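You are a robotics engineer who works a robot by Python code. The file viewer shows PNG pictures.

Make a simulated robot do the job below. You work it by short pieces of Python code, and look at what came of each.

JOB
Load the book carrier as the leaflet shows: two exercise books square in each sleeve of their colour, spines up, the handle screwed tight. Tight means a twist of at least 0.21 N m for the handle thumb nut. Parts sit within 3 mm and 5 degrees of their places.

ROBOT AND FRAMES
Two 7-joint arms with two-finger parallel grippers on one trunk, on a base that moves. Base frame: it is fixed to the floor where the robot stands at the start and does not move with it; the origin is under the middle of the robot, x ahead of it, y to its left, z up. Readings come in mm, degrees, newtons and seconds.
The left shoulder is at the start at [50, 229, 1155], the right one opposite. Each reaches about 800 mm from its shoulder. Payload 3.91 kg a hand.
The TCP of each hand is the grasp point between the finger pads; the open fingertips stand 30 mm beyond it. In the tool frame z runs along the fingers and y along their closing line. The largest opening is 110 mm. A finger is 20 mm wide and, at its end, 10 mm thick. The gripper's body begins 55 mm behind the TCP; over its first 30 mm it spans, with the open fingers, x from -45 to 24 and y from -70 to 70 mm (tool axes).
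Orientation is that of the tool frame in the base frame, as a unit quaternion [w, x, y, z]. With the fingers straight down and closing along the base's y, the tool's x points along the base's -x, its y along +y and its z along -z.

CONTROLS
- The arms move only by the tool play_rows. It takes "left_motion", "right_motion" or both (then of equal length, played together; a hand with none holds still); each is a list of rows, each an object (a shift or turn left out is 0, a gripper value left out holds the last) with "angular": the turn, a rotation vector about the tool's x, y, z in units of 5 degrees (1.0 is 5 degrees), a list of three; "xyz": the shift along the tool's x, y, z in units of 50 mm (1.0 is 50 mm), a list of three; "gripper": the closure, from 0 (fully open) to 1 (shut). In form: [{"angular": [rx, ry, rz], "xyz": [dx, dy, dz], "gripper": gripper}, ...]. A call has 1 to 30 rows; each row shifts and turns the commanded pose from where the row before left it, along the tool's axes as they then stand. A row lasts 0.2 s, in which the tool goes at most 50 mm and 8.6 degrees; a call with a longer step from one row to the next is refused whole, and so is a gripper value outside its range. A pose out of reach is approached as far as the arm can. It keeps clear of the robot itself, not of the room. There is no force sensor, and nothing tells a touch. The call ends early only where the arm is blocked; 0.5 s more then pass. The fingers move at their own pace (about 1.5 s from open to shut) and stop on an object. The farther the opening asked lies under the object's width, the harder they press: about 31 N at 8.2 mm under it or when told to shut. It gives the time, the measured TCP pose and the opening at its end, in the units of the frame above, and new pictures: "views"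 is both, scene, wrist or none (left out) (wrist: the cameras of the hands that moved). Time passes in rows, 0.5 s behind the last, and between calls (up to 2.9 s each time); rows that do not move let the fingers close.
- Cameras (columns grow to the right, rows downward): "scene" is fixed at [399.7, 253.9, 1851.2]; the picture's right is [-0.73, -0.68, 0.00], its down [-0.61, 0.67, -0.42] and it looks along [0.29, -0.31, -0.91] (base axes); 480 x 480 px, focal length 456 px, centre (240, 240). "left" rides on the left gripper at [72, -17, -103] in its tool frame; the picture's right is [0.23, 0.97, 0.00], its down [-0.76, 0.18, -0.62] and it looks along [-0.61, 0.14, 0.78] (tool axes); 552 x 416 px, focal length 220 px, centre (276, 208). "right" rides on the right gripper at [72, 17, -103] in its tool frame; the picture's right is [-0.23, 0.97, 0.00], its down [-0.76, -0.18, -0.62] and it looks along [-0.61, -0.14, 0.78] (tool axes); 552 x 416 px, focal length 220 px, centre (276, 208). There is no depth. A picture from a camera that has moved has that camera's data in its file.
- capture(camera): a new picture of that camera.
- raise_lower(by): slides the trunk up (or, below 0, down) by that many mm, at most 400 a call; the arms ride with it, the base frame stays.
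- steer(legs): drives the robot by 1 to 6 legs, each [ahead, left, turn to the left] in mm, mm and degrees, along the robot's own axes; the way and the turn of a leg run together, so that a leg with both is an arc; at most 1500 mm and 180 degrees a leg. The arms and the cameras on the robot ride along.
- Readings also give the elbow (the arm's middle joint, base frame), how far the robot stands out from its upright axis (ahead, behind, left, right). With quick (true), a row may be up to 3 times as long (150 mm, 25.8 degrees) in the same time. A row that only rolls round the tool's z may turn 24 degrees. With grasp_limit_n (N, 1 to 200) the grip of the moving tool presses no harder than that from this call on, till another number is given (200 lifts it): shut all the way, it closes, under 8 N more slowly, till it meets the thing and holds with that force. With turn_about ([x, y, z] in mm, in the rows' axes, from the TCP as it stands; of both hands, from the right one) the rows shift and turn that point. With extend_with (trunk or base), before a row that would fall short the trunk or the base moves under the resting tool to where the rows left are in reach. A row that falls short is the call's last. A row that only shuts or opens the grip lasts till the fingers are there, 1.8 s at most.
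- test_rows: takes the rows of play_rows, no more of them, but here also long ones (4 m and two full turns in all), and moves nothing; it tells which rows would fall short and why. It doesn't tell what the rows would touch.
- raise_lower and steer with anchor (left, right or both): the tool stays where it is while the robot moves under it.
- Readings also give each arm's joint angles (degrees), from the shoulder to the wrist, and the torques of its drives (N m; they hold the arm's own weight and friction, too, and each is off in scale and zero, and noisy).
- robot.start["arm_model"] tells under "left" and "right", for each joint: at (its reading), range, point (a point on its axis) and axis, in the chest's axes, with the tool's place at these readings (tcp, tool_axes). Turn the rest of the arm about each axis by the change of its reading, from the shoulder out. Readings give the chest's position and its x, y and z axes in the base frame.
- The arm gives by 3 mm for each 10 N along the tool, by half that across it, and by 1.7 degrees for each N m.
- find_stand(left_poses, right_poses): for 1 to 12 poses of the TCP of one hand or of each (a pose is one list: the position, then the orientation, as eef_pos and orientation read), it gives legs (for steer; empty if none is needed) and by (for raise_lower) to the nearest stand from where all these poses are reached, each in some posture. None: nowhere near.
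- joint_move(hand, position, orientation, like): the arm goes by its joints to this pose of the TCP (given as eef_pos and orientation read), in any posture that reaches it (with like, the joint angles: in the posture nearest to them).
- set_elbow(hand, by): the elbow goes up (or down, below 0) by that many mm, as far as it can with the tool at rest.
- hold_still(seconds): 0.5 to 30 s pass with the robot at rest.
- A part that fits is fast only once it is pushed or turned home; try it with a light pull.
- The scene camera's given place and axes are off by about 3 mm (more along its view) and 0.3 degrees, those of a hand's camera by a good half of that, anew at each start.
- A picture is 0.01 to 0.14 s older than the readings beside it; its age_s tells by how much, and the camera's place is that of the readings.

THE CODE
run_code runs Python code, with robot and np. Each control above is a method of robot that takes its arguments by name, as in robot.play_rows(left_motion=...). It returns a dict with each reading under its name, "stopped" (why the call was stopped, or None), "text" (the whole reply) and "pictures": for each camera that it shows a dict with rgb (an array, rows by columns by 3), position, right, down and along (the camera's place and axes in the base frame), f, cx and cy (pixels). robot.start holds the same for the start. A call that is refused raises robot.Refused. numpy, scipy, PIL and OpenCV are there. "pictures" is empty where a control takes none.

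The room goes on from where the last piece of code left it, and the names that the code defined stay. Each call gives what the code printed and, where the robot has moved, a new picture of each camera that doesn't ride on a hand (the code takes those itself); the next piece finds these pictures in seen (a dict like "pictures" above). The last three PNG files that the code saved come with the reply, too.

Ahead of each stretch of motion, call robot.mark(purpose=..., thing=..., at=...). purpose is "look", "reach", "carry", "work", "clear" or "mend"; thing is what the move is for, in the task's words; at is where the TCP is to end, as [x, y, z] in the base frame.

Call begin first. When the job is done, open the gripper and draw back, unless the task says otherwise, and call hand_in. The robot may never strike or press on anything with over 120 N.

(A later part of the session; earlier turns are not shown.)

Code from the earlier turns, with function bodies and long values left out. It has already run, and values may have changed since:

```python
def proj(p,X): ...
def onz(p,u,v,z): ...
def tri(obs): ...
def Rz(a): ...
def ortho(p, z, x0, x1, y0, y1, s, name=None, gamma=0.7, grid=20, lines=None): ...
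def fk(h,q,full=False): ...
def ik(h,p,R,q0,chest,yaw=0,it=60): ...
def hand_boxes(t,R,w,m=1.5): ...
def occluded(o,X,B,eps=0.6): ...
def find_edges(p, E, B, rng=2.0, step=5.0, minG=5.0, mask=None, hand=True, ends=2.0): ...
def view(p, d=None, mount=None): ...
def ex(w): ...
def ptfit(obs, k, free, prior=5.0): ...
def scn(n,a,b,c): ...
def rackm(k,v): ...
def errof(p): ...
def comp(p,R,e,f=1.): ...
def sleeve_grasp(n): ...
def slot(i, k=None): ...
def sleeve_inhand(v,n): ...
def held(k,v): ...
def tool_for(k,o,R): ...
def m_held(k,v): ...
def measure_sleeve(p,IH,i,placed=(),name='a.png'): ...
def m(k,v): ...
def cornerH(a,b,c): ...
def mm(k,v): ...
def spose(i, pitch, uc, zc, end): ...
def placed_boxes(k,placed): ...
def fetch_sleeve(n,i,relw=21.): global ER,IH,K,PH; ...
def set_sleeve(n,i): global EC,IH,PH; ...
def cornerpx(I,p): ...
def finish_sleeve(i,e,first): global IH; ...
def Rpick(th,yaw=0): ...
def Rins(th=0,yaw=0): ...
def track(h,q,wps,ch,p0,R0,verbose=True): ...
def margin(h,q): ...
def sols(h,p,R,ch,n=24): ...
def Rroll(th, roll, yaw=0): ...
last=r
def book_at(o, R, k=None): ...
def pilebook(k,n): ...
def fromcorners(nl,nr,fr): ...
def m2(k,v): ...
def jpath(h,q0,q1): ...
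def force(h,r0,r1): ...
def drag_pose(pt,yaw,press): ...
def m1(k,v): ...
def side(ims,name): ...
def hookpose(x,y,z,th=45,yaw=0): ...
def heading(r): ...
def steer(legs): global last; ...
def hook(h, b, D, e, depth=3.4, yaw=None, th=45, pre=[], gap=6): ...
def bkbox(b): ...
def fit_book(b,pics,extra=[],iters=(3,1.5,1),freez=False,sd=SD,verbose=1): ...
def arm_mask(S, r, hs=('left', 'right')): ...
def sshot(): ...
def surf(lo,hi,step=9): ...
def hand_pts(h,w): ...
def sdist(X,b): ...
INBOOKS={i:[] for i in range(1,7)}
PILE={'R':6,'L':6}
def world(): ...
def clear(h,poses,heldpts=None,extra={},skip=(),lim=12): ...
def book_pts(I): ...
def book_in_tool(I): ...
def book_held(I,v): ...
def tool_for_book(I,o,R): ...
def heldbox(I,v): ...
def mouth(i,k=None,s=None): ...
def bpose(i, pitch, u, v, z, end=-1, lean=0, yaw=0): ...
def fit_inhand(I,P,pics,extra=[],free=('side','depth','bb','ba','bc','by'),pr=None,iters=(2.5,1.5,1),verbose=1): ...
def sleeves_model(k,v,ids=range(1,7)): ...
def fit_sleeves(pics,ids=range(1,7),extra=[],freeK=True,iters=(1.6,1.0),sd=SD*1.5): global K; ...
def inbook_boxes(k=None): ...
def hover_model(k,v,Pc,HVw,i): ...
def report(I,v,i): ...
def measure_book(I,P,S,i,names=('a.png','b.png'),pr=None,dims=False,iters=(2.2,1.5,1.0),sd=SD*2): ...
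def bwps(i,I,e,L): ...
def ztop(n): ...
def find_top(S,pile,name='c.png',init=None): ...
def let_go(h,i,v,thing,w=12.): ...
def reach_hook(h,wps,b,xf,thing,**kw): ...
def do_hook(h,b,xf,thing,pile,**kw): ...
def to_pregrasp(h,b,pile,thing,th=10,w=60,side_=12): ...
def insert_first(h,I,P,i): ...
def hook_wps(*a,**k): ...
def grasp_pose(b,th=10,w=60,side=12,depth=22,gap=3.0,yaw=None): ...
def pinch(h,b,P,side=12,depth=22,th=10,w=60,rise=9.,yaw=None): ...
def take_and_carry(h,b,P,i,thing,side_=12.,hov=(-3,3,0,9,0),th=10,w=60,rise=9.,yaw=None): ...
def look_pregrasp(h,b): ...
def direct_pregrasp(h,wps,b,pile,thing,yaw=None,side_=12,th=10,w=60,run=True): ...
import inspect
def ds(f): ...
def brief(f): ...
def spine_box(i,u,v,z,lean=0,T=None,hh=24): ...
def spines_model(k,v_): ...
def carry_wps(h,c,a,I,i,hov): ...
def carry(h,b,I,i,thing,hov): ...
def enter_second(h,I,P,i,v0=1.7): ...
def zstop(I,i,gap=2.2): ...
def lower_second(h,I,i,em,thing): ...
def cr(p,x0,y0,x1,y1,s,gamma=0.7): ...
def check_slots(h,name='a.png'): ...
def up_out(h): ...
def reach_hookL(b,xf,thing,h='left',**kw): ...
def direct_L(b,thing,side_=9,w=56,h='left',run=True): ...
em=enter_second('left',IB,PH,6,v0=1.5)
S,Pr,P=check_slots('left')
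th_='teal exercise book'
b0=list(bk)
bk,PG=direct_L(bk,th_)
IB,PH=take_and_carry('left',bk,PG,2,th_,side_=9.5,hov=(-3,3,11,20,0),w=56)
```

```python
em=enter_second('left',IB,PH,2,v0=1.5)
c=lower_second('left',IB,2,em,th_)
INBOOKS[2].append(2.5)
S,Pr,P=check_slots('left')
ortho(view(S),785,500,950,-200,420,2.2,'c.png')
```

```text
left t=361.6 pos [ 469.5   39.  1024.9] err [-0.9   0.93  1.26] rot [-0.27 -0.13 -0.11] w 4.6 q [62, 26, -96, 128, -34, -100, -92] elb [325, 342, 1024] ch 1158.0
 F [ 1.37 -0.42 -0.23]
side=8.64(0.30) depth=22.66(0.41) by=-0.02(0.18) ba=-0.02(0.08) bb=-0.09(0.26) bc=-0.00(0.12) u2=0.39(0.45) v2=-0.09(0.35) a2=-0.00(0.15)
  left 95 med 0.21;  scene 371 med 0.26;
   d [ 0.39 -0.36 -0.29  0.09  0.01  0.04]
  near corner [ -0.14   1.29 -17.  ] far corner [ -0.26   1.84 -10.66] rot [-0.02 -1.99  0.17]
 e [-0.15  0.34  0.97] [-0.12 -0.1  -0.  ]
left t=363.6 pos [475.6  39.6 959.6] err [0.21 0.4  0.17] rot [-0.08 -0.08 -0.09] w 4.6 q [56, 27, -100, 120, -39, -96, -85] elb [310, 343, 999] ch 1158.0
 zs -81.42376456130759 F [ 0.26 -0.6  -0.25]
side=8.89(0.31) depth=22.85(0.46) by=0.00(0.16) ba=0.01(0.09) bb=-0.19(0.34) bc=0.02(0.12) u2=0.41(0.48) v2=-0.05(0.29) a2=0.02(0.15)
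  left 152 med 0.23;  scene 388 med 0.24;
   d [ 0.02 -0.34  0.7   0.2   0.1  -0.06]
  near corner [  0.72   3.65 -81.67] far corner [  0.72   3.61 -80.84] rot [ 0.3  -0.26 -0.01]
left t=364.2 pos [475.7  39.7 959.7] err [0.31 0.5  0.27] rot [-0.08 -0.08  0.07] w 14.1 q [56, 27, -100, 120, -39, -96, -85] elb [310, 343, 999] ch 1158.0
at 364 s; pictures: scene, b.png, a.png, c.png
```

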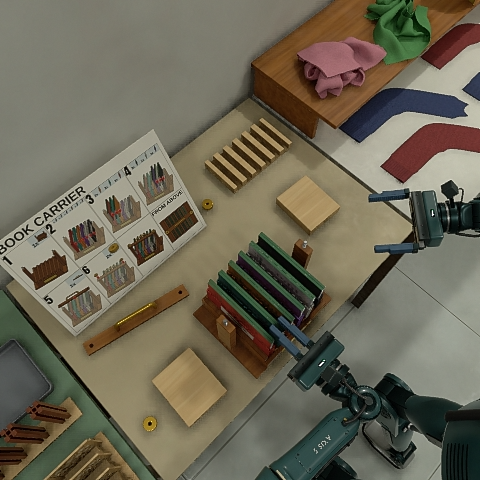

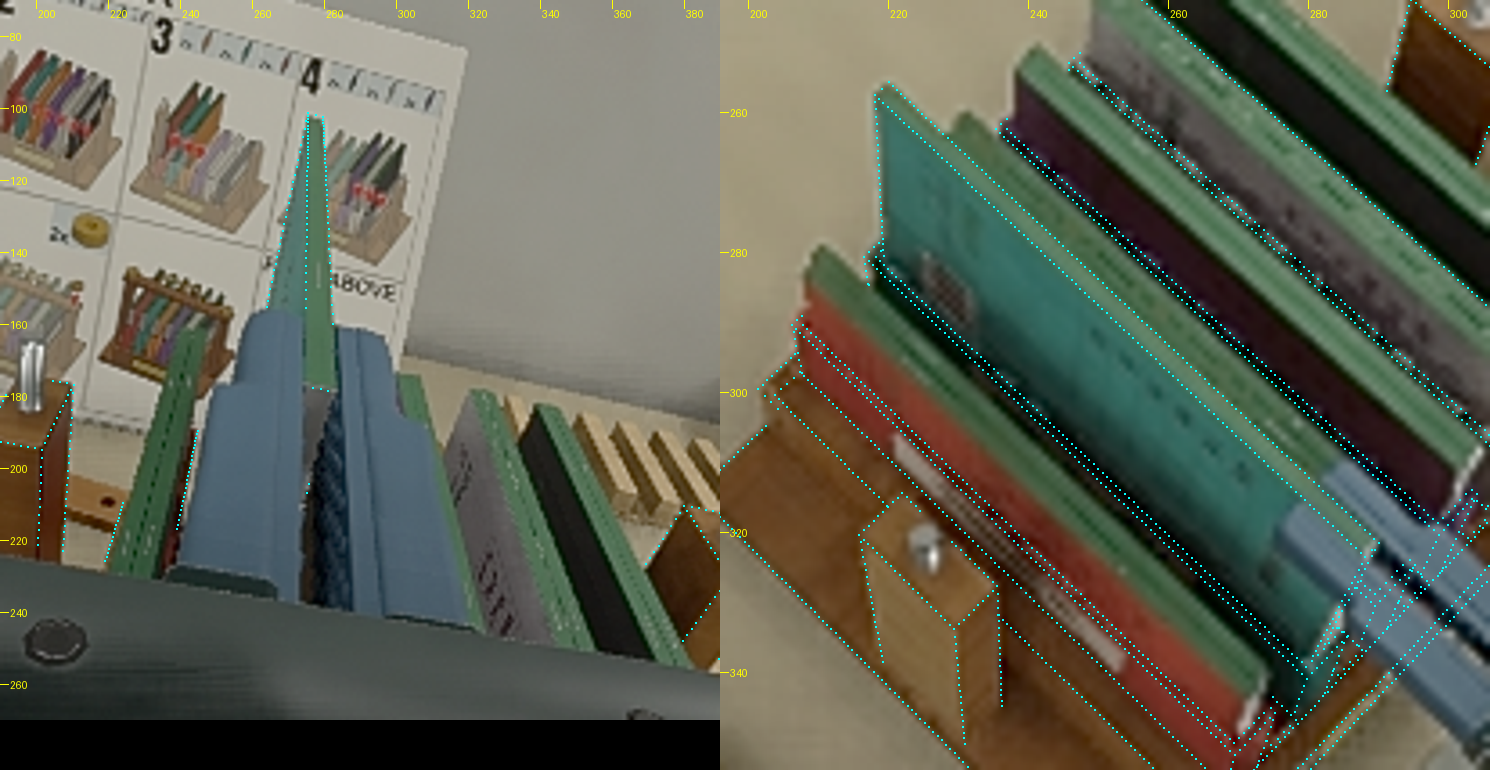

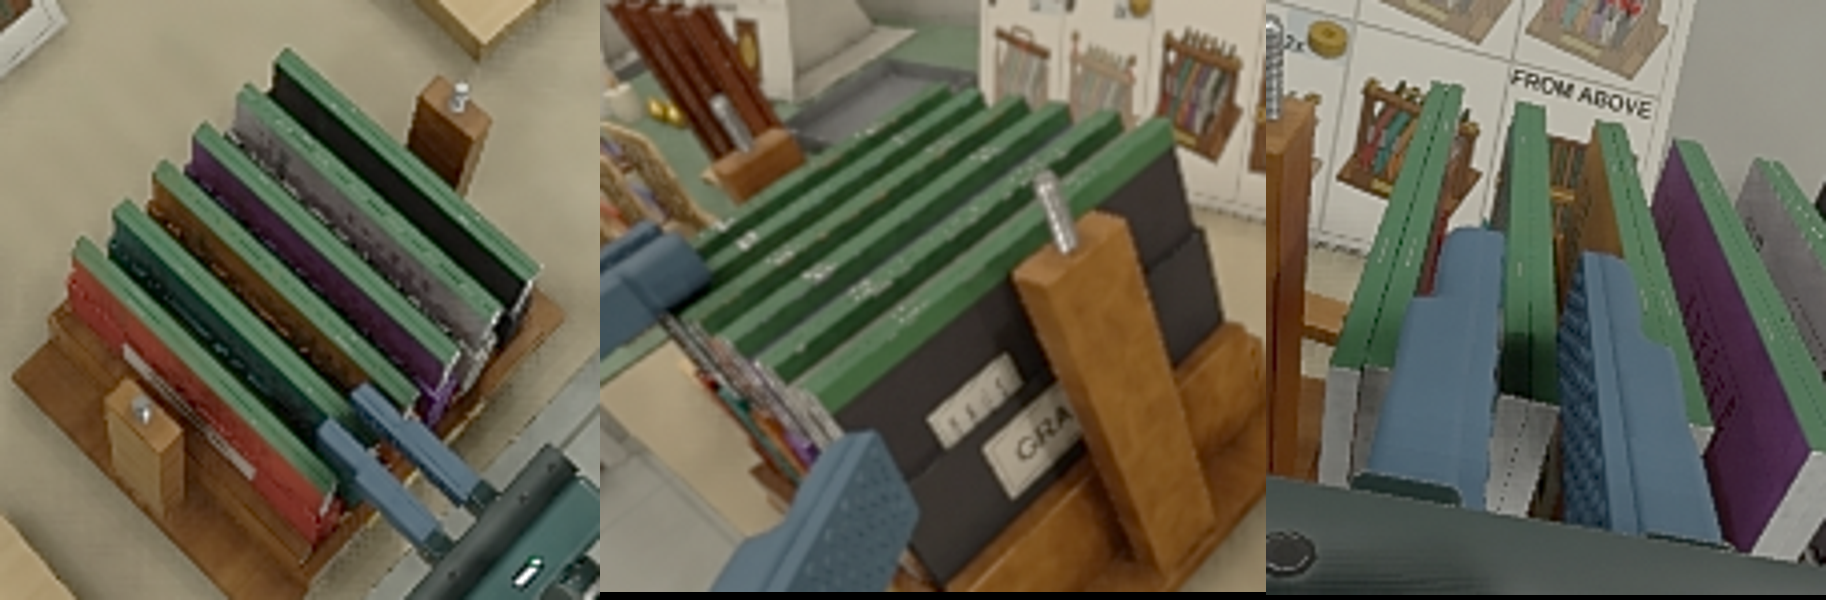

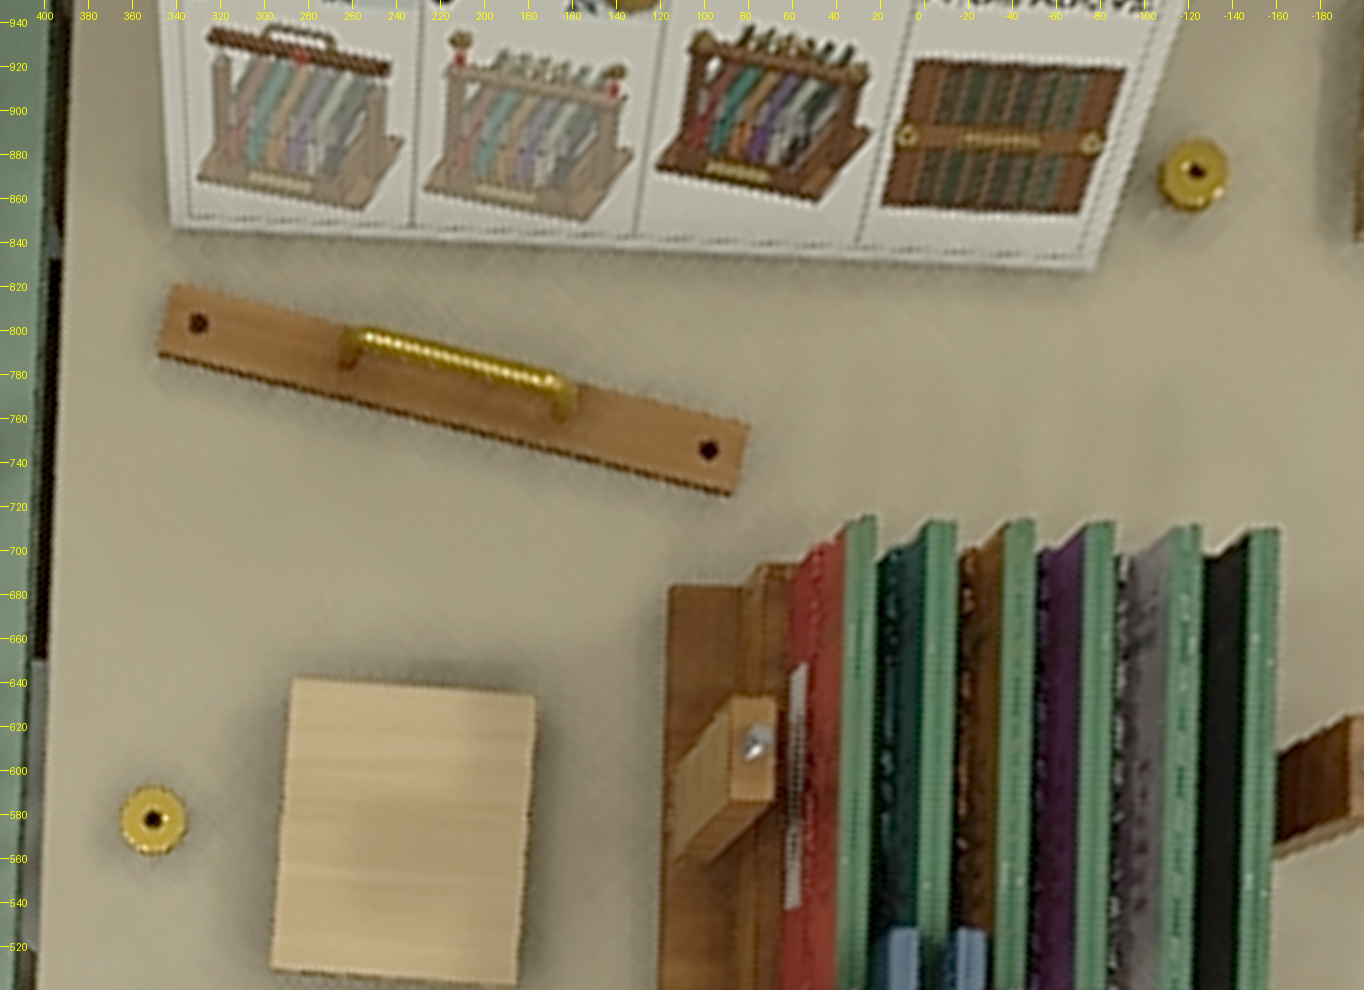

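```python
side([cr(P,90,50,320,180,5.0),cr(PG,260,50,360,200,5.0).rotate(90,expand=True)],'a.png')
side([cr(S,75,275,200,365,8),cr(S,135,408,167,440,12),cr(S,192,188,224,220,12)],'b.png')
side([cr(PG,200,20,330,180,6),cr(Pr,330,100,375,135,14)],'c.png')
```

```text
at 364 s; pictures: a.png, b.png, c.png
```

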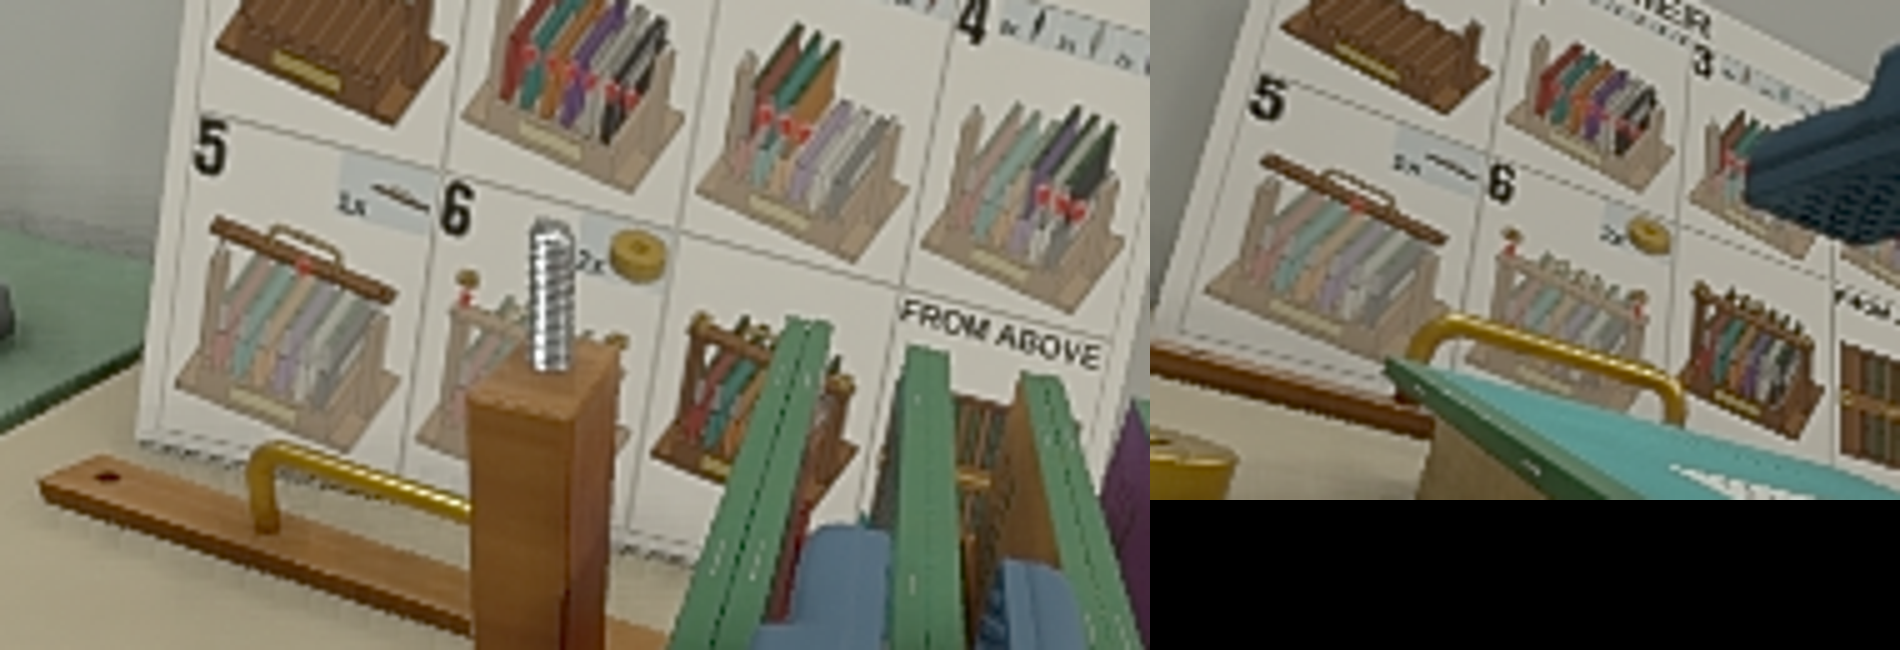

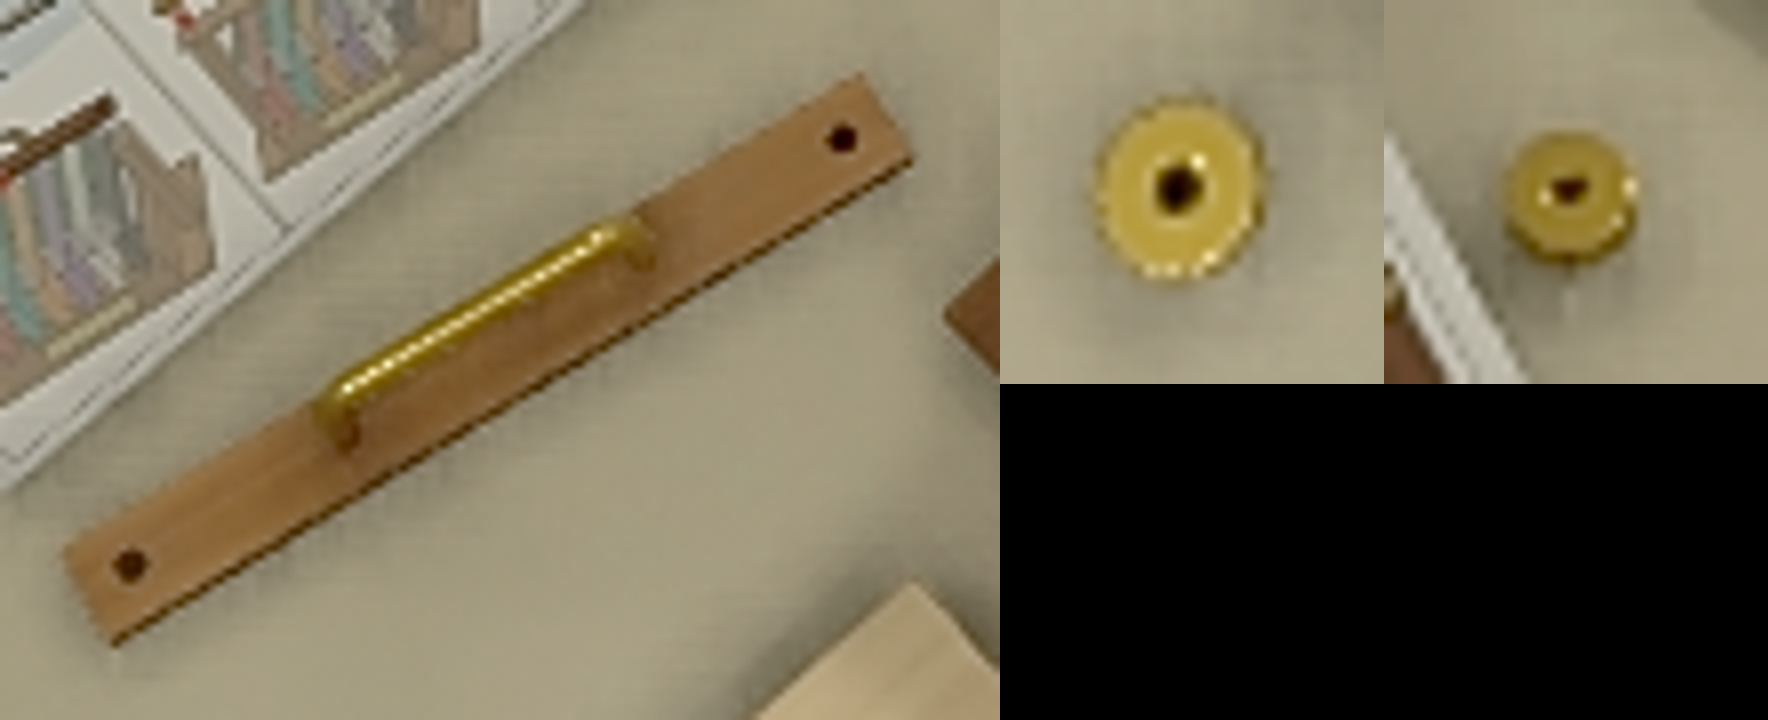

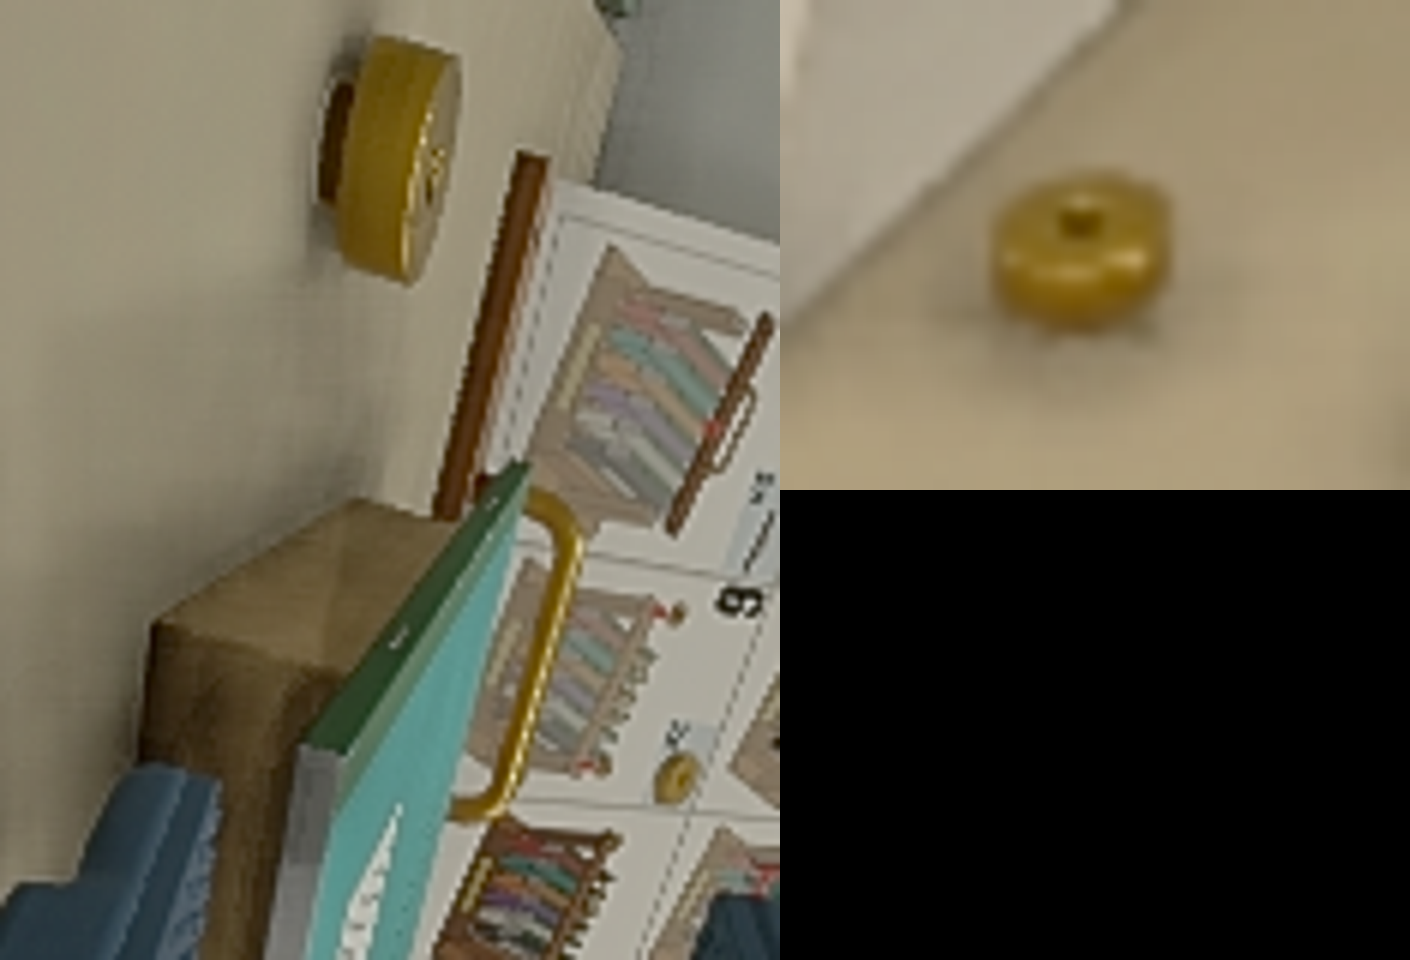

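```python
am=robot.start['arm_model']
for h in ('left','right'):
    print(h,{k:(v if not isinstance(v,list) else None) for k,v in am[h].items()} if isinstance(am[h],dict) else '')
    print(str(am[h])[:1500])
print(last["left joints allow a turn about the tool's z of"], last['trunk travel left (down, up)'], last['stands out'])
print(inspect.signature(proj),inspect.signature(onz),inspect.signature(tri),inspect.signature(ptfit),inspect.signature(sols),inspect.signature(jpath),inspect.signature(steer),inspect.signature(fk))
brief(proj);brief(view);brief(steer);brief(ik)
```

```text
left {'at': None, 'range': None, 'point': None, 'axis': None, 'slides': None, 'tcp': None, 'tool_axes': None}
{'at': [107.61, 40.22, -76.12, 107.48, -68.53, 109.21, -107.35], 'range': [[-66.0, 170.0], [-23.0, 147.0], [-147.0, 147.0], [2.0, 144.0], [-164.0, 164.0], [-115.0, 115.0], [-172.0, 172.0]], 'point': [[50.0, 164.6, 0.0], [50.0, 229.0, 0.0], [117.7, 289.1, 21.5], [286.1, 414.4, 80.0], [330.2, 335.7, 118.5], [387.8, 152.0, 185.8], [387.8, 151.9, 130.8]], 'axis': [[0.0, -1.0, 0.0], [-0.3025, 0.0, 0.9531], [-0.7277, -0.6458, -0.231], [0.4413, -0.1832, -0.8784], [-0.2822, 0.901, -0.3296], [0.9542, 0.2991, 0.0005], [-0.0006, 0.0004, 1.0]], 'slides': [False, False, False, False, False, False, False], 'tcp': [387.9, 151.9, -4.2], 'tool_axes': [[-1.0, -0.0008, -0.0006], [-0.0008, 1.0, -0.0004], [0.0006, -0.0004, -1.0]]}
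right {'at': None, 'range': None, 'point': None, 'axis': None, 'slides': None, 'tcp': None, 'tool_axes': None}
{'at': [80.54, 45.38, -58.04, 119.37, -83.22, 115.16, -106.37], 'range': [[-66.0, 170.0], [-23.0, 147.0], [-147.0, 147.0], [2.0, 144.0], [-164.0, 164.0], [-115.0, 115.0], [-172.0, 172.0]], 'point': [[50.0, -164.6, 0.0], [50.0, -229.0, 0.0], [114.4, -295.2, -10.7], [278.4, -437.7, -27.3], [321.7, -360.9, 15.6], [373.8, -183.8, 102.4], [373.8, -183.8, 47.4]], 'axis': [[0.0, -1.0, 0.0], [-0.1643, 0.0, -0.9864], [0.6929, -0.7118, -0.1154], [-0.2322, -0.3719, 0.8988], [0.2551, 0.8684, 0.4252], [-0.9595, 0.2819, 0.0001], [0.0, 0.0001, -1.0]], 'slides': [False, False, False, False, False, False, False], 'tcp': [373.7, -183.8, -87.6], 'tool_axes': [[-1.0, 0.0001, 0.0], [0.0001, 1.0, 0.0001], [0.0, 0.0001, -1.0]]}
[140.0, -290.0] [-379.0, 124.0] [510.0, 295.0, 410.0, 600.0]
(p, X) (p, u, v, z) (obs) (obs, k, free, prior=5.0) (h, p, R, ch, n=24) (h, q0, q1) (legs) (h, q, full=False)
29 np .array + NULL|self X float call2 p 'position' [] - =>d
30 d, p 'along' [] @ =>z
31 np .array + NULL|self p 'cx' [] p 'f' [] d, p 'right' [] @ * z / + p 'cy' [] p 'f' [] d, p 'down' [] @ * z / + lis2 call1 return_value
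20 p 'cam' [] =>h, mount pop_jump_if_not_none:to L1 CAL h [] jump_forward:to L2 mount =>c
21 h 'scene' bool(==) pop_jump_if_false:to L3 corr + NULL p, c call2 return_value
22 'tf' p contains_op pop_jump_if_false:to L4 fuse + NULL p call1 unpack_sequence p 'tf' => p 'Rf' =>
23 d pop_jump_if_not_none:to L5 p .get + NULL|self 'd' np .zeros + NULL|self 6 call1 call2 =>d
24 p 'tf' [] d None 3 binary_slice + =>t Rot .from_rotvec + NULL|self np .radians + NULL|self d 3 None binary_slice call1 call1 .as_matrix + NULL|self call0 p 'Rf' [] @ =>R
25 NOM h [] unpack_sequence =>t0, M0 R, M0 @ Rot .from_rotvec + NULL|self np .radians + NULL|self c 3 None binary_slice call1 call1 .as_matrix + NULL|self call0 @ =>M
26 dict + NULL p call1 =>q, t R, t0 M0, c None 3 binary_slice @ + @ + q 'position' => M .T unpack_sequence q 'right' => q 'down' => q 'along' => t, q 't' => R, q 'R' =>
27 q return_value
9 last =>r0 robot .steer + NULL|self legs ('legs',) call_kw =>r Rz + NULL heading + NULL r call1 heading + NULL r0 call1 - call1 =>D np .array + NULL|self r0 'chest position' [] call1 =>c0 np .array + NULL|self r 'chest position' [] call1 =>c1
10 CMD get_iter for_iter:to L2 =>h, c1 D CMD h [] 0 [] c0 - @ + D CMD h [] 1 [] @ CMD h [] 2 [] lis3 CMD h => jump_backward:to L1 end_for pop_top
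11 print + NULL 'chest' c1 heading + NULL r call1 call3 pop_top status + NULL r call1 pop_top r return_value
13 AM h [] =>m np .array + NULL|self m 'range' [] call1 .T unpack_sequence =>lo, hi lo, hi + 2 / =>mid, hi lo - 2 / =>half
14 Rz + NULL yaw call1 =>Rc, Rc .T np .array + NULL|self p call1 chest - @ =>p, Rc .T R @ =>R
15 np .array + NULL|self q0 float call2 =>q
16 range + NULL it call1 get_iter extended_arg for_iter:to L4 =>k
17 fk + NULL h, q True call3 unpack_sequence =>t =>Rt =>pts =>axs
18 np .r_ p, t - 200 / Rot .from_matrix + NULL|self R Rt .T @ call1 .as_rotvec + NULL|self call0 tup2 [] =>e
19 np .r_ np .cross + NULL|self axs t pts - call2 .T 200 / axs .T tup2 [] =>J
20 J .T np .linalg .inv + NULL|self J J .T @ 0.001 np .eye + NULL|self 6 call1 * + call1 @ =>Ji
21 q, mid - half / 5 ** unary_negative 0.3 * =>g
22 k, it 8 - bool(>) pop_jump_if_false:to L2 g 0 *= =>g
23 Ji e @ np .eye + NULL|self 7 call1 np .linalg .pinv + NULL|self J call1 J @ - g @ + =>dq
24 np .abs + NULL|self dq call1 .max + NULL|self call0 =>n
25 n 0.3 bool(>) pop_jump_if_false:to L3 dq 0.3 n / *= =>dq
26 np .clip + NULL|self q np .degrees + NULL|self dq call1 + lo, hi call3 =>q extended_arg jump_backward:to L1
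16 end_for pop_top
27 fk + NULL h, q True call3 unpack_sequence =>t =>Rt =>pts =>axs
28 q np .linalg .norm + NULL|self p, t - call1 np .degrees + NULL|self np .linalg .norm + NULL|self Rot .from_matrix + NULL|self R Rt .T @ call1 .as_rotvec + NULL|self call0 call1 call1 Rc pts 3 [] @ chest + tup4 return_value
at 364 s; pictures: none, as the robot has not moved
```

```python
from scipy.ndimage import map_coordinates, gaussian_filter
from scipy.optimize import least_squares
from PIL import ImageDraw
def pj(v,X):
    d=np.asarray(X,float)-v['position']; z=d@v['along']
    return np.stack([v['cx']+v['f']*(d@v['right'])/z, v['cy']+v['f']*(d@v['down'])/z],-1)
brief(find_edges)
```

```text
None make_cell:rng make_cell:g make_cell:tt
41 p 'rgb' [] .astype + NULL|self np .float32 call1 =>im, im .shape None 2 binary_slice unpack_sequence =>Hh, Ww lis0 =>out
42 list + NULL B call1 =>B
43 hand to_bool pop_jump_if_false:to L1 't' p contains_op pop_jump_if_false:to L1 B hand_boxes + NULL p 't' [] p 'R' [] p 'w' [] call3 += =>B
44 np .arange + NULL|self rng unary_negative 1 - rng 1.01 + 0.125 call3 =>ts
45 enumerate + NULL E call1 get_iter extended_arg for_iter:to L17 unpack_sequence =>i unpack_sequence =>a =>b
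46 projv + NULL p np .array + NULL|self a b lis2 call1 call2 unpack_sequence =>uv =>z
47 z .min + NULL|self call0 15 bool(<) pop_jump_if_false:to L3 jump_backward:to L2
48 np .linalg .norm + NULL|self uv 1 [] uv 0 [] - call1 =>Lp
49 Lp 2 ends * 0.5 + bool(<) pop_jump_if_false:to L4 jump_backward:to L2
50 min + NULL 60 max + NULL 1 int + NULL Lp 2 ends * - step / call1 call2 call2 =>n
51 ends np .arange + NULL|self n call1 0.5 + n / Lp 2 ends * - * + Lp / =>f
52 f z 0 [] * f z 0 [] * 1 f - z 1 [] * + / =>s
53 a np .outer + NULL|self s b a - call2 + =>X projv + NULL p X call2 unpack_sequence =>q =>_ uv 1 [] uv 0 [] - Lp / =>d np .array + NULL|self d 1 [] unary_negative d 0 [] lis2 call1 =>nn
54 occluded + NULL p 'position' [] X B call3 unary_invert q None None sli2 0 tup2 [] 4 > & q None None sli2 0 tup2 [] Ww 4 - < & q None None sli2 1 tup2 [] 4 > & q None None sli2 1 tup2 [] Hh 4 - < & =>ok
55 np .where + NULL|self ok call1 0 [] get_iter extended_arg for_iter:to L16 =>k
56 mask pop_jump_if_none:to L6 mask q k [] call1 to_bool pop_jump_if_false:to L6 jump_backward:to L5
57 q k [] (None, None) [] ts None None sli2 None None tup3 [] nn * + np .linspace + NULL|self -1.6 1.6 5 call3 None None None sli2 None tup3 [] d * + 0.5 - =>G
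58 cv2 .remap + NULL|self im G (Ellipsis, 0) [] .astype + NULL|self np .float32 call1 G (Ellipsis, 1) [] .astype + NULL|self np .float32 call1 cv2 .INTER_CUBIC call4 .mean + NULL|self 1 call1 =>pr
59 np .linalg .norm + NULL|self pr 8 None binary_slice pr None -8 binary_slice - np .array + NULL|self lis0 (0.55, 0.75, 0.35) list_extend call1 * 1 ('axis',) call_kw =>g ts 4 -4 binary_slice =>tt
60 gaussian_filter + NULL g 1.5 call2 =>g
61 range + NULL 1 len + NULL g call1 1 - call2 get_iter j swap lis0 swap get_iter for_iter:to L12 =>j g j [] g j 1 - [] bool(>=) pop_jump_if_true:to L8 jump_backward:to L7 g j [] g j 1 + [] bool(>) pop_jump_if_true:to L9 jump_backward:to L7 g j [] minG bool(>) pop_jump_if_true:to L10 jump_backward:to L7 abs + NULL tt j [] call1 rng bool(<=) pop_jump_if_true:to L11 jump_backward:to L7 j list_append jump_backward:to L7 end_for pop_top =>pk =>j
62 pk to_bool pop_jump_if_true:to L13 extended_arg jump_backward:to L5
63 max + NULL pk g rng tt tup3 <code object <lambda> at 0x7fe7d5457b90, file "<string>", line 63> make_function set_function_attribute:closure ('key',) call_kw =>j
64 g j 1 - [] 2 g j [] * - g j 1 + [] + =>den tt j [] den 0 bool(<) pop_jump_if_false:to L14 0.0625 g j 1 - [] g j 1 + [] - * den / jump_forward:to L15 0 + =>off
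65 out .append + NULL|self i s k [] lis2 q k [] off nn * + list_extend nn list_extend g j [] list_append call_intrinsic_1:INTRINSIC_LIST_TO_TUPLE call1 pop_top extended_arg jump_backward:to L5
55 end_for pop_top extended_arg jump_backward:to L2
45 end_for pop_top
66 np .array + NULL|self out call1 .reshape + NULL|self -1 7 call2 return_value
None swap pop_top
61 swap =>j reraise
at 364 s; pictures: none, as the robot has not moved
```

```python
import cv2
def circ(c,R,r,a0=0,a1=360,n=24):
    a=np.radians(np.linspace(a0,a1,n,endpoint=(a1-a0)<360))
    X=c+np.outer(np.cos(a),R[:,0])*r+np.outer(np.sin(a),R[:,1])*r
    T=-np.outer(np.sin(a),R[:,0])+np.outer(np.cos(a),R[:,1])
    return X,T
def line(a,b,n=10,m=0.08):
    a=np.array(a,float);b=np.array(b,float); f=np.linspace(m,1-m,n)[:,None]
    return a+(b-a)*f, np.tile((b-a)/np.linalg.norm(b-a),(n,1))
def cyl_sil(v,a,b,r,n=6,m=0.12):
    a=np.array(a,float);b=np.array(b,float); ax=(b-a)/np.linalg.norm(b-a)
    d=v['position']-(a+b)/2; d=d-ax*(d@ax); D=np.linalg.norm(d); d/=D; s=np.cross(ax,d); c=r/D; sn=np.sqrt(1-c*c)
    return [line(a+r*(c*d+sg*sn*s),b+r*(c*d+sg*sn*s),n,m) for sg in(-1,1)]
def facing(v,c,R):
    d=R.T@(v['position']-c); return np.degrees(np.arctan2(d[1],d[0]))
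def cfit(pics,model,k,free,iters=(2,1.2,1),prior={},minG=6,sd=(0.4,0.4,0.4,0.08,0.08,0.08),verbose=True,sig=0.35,occ=None,commit=False):
    k=dict(k); hp=[p for p in pics if p['cam']!='scene']; sd=np.array(sd)
    d0=[np.array(p.get('d',np.zeros(6))) for p in hp]
    x=np.r_[[k[f] for f in free],np.concatenate(d0+[np.zeros(0)])]; nf=len(free)
    def unpack(x):
        kk=dict(k); kk.update(zip(free,x[:nf])); vs=[];j=0
        for p in pics:
            if p['cam']=='scene': vs.append(view(p))
            else: vs.append(view(p,d=x[nf+6*j:nf+6*j+6])); j+=1
        return kk,vs
    def pts(kk,v,vs):
        C=model(kk,v,vs); return np.concatenate([c[0] for c in C]),np.concatenate([c[1] for c in C]),np.concatenate([[len(c[0])]*len(c[0]) for c in C])
    for rng in iters:
        kk,vs=unpack(x); obs=[]
        for p,v in zip(pics,vs):
            X,T,cnt=pts(kk,v,vs); im=p['rgb'].astype(np.float32); H,W=im.shape[:2]
            z=(X-v['position'])@v['along']; q=pj(v,X); t=pj(v,X+T*0.2)-q; t/=np.linalg.norm(t,axis=1)[:,None]+1e-9; n=np.stack([-t[:,1],t[:,0]],1)
            B=list(occ(kk,v,vs)) if occ else []
            for v2 in vs:
                if 't' in v2 and (v2['cam']==v['cam'] or occ): B+=hand_boxes(v2['t'],v2['R'],v2['w'])
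            ok=(z>15)&(q[:,0]>4)&(q[:,0]<W-4)&(q[:,1]>4)&(q[:,1]<H-4)
            if B: ok&=~occluded(v['position'],X,B)
            ts=np.arange(-rng-1,rng+1.01,0.125); o=[]
            for i in np.where(ok)[0]:
                if p.get('mask') is not None and p['mask'](q[i]): continue
                G=q[i][None,None]+ts[:,None,None]*n[i]+np.linspace(-.6,.6,3)[None,:,None]*t[i]-0.5
                pr=cv2.remap(im,G[...,0].astype(np.float32),G[...,1].astype(np.float32),cv2.INTER_CUBIC).mean(1)
                g=gaussian_filter(np.linalg.norm((pr[8:]-pr[:-8])*np.array([.55,.75,.35]),axis=1),1.5); tt=ts[4:-4]
                pk=[j for j in range(1,len(g)-1) if g[j]>=g[j-1] and g[j]>g[j+1] and g[j]>minG and abs(tt[j])<=rng]
                if not pk: continue
                j=max(pk,key=lambda j:g[j]*(1-0.4*abs(tt[j])/rng))
                o.append([i,*(q[i]+tt[j]*n[i]),*n[i],min(1,g[j]/20)/np.sqrt(max(1,cnt[i]/8))])
            obs.append(np.array(o).reshape(-1,6))
        def res(x,raw=False):
            kk,vs=unpack(x); out=[]
            for v,o in zip(vs,obs):
                X=pts(kk,v,vs)[0][o[:,0].astype(int)]; e=((pj(v,X)-o[:,1:3])*o[:,3:5]).sum(1)
                out.append(e if raw else np.sign(e)*np.sqrt(np.log1p((e/0.5)**2))*0.5*o[:,5]/sig)
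            if raw: return out
            out.append(np.array([(kk[n]-prior[n][0])/prior[n][1] for n in prior if n in free]))
            out.append((x[:nf]-np.array([k[f] for f in free]))/50.)
            for j in range(len(hp)): out.append((x[nf+6*j:nf+6*j+6]-d0[j])/sd)
            return np.concatenate(out)
        s=least_squares(res,x,max_nfev=10,x_scale='jac',diff_step=None); x=s.x
    kk,vs=unpack(x); se=np.sqrt(np.diag(np.linalg.inv(s.jac.T@s.jac)))
    if verbose:
        print(' '.join('%s=%.2f(%.2f)'%(f,kk[f],e) for f,e in zip(free,se)))
        print('  ',[(v['cam'],len(e),round(float(np.median(np.abs(e))),2) if len(e) else None) for v,e in zip(vs,res(x,True))],[np.round(x[nf+6*j:nf+6*j+6],2) for j in range(len(hp))])
    if commit:
        for j,p in enumerate(hp): p['d']=x[nf+6*j:nf+6*j+6]
    return kk,vs
def cshow(v,C,bx,s,gamma=0.7):
    x0,y0,x1,y1=[int(round(t)) for t in bx]; H,W=v['rgb'].shape[:2]
    x0=max(0,x0);y0=max(0,y0);x1=min(W,x1);y1=min(H,y1)
    I=cr(v,x0,y0,x1,y1,s,gamma); D=ImageDraw.Draw(I)
    for X,T in C:
        for q in pj(v,X):
            a,b=(q[0]-x0)*s,(q[1]-y0)*s; D.ellipse([a-1.2,b-1.2,a+1.2,b+1.2],fill=(0,255,255))
    return I
def around(v,X,r,s,C=(),gamma=0.7):
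    c=pj(v,X); return cshow(v,C,(c[0]-r,c[1]-r,c[0]+r,c[1]+r),s,gamma)
# handle frame: x across, y along, z up, origin at the underside's middle
def handle_curves(o,R,k,v,grip_=True):
    L,W,T=k['L']/2,k['W']/2,k['T']; P_=lambda *a:o+R@np.array(a,float); C=[]
    cam=R.T@(v['position']-o)
    for s in(-1,1):
        C.append(line(P_(s*W,-L,T),P_(s*W,-60,T),14)); C.append(line(P_(s*W,60,T),P_(s*W,L,T),14)); C.append(line(P_(-W,s*L,T),P_(W,s*L,T),8,0.15))
        C.append(circ(P_(0,s*k['hs'],T),R,k['hr'],n=12))
    sx=np.sign(k.get('camx_'+v['cam'],cam[0]))
    if k.get('bot_'+v['cam'],1): C.append(line(P_(sx*W,-L,0),P_(sx*W,L,0),24))
    if grip_:
        C+=cyl_sil(v,P_(0,-k['gl']+12,k['gh']),P_(0,k['gl']-12,k['gh']),k['gr'],10,0.05)
        for s in(-1,1): C+=cyl_sil(v,P_(0,s*k['gl'],T+2),P_(0,s*k['gl'],k['gh']-10),k['gr'],3)
    return C
def hmodel(k,v,vs): return handle_curves(np.array([k['x'],k['y'],k['z']]),Rz(k['a']),k,v)
KH=dict(x=774.,y=213.5,z=775.,a=-14.1,L=268.,W=32.,T=10.,hs=118.5,hr=4.6,gl=50.,gh=41.,gr=4.7)
def hocc(k,v,vs):
    W=world(); return [W[n] for n in W if n not in('table','table2','leaf','stuffL','nutL')]
pics=[S,P]
KH,vs=cfit(pics,hmodel,KH,['x','y','a','L','W','T','hs','hr','gl','gh','gr'],iters=(2.5,1.5,1,1),occ=hocc)
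side([cshow(vs[0],hmodel(KH,vs[0],vs),(75,275,200,365),7),cshow(vs[1],hmodel(KH,vs[1],vs),(90,110,230,200),7)],'a.png')
```

```text
x=774.24(0.19) y=213.94(0.18) a=-13.85(0.07) L=271.33(0.46) W=31.72(0.29) T=10.23(0.43) hs=119.64(0.26) hr=4.28(0.18) gl=47.40(0.50) gh=43.65(0.44) gr=2.20(0.16)
   [('scene', 146, 0.11), ('left', 102, 0.14)] [array([-0.28, -0.4 , -0.85, -0.14,  0.21, -0.09])]
at 364 s; pictures: a.png
```

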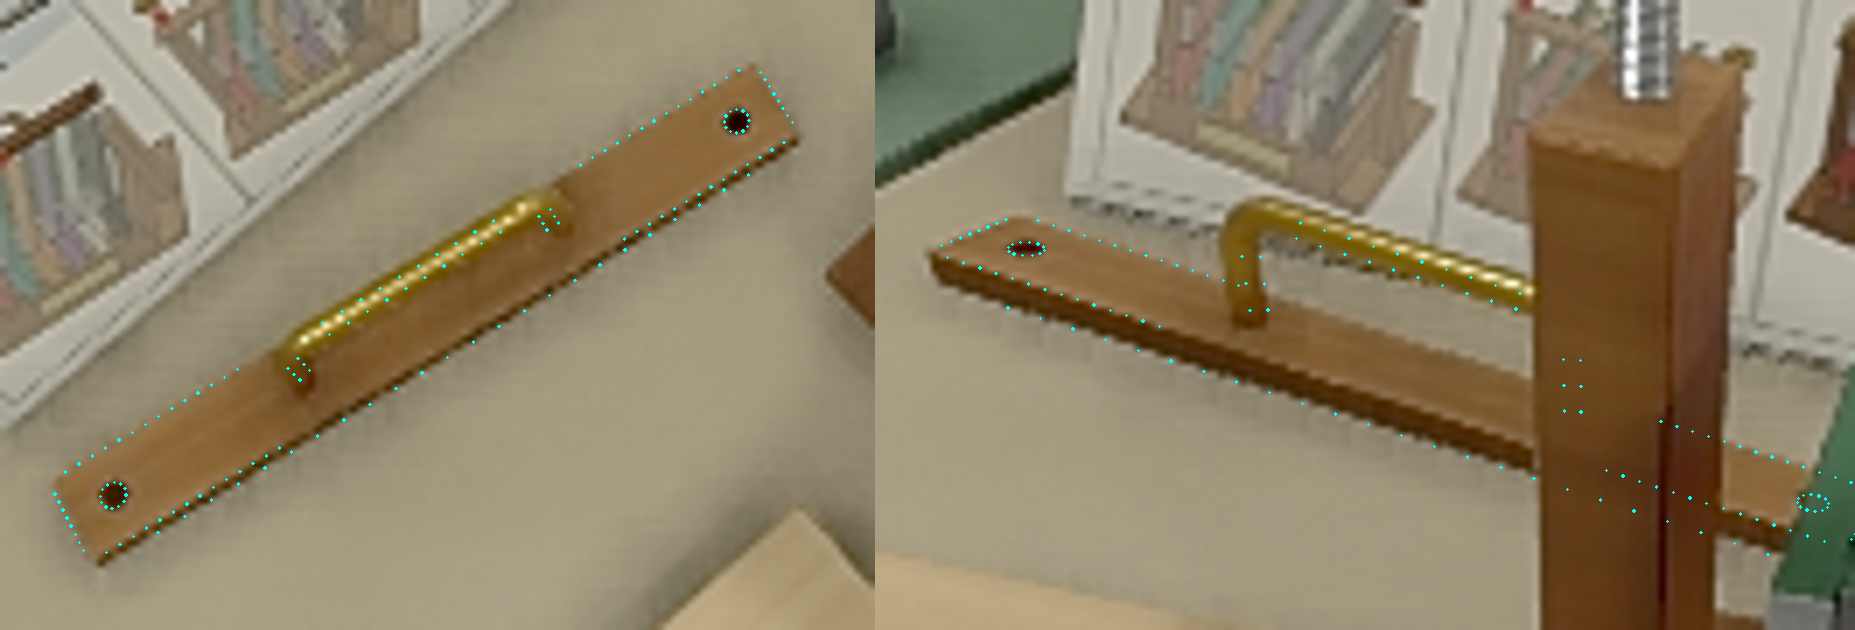

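```python
KH.update(gl=51.5,gh=45.,gr=4.7)
KH,vs=cfit([S,P,PG],hmodel,KH,['x','y','z','a','L','W','T','hs','hr','gl','gh','gr'],iters=(1.2,0.8,0.8),prior={'gr':(4.7,0.3),'z':(775,0.7)},occ=lambda k,v,vs:hocc(k,v,vs)+([bkbox(bk)] if v['rgb'] is PG['rgb'] else []))
im1=cshow(vs[1],hmodel(KH,vs[1],vs),(90,110,230,200),6)
def stud_curves(k,v,s):
    c=np.array([k['sx'+s],k['sy'+s],0.]); I3=np.eye(3); f=facing(v,c,I3)
    return cyl_sil(v,c+[0,0,k['zp']+1],c+[0,0,k['zt']-2],k['sr'],8,0.05)+[circ(c+[0,0,k['zp']],I3,k['sr'],f-60,f+60,5)]+[circ(c+[0,0,k['zt']],I3,k['tr'],f+130,f+230,4)]
def smodel(k,v,vs): return stud_curves(k,v,'L')+stud_curves(k,v,'R')
KT=dict(sxL=575.6,syL=107.5,sxR=569.2,syR=-131.,sr=4.,zp=955.5,zt=981.,tr=3.)
KT,vs=cfit([S,P,Pr,PH],smodel,KT,['sxL','syL','sxR','syR','sr','zt'],iters=(2,1.2,1),occ=lambda k,v,vs:[])
ims=[]
for v in vs:
    for s in 'LR':
        X=[KT['sx'+s],KT['sy'+s],968]; c=pj(v,X)
        if 20<c[0]<v['rgb'].shape[1]-20 and 20<c[1]<400: ims.append(around(v,X,20,6,smodel(KT,v,vs)))
side(ims[:8],'b.png'); im1.save('a.png')
print(np.hypot(KT['sxL']-KT['sxR'],KT['syL']-KT['syR']))
```

```text
x=773.63(0.22) y=213.93(0.18) z=775.43(0.60) a=-13.88(0.08) L=270.69(0.48) W=31.56(0.29) T=11.57(0.67) hs=119.24(0.29) hr=4.31(0.21) gl=52.96(0.48) gh=45.73(0.67) gr=4.79(0.13)
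   [('scene', 137, 0.08), ('left', 81, 0.19), ('left', 58, 0.24)] [array([-0.27,  0.2 , -0.14,  0.04,  0.06,  0.08]), array([ 0.02, -0.15, -0.08, -0.  ,  0.01, -0.04])]
sxL=576.09(0.26) syL=106.72(0.24) sxR=569.29(0.19) syR=-131.59(0.26) sr=3.14(0.07) zt=979.26(0.22)
   [('scene', 49, 0.22), ('left', 0, None), ('right', 47, 0.25), ('left', 46, 0.23)] [array([-0.,  0., -0., -0., -0., -0.]), array([-0.24,  0.35, -0.01, -0.03,  0.  , -0.  ]), array([-0.6 , -0.49, -0.8 ,  0.05,  0.08,  0.11])]
238.41096481821106
at 364 s; pictures: b.png, a.png
```

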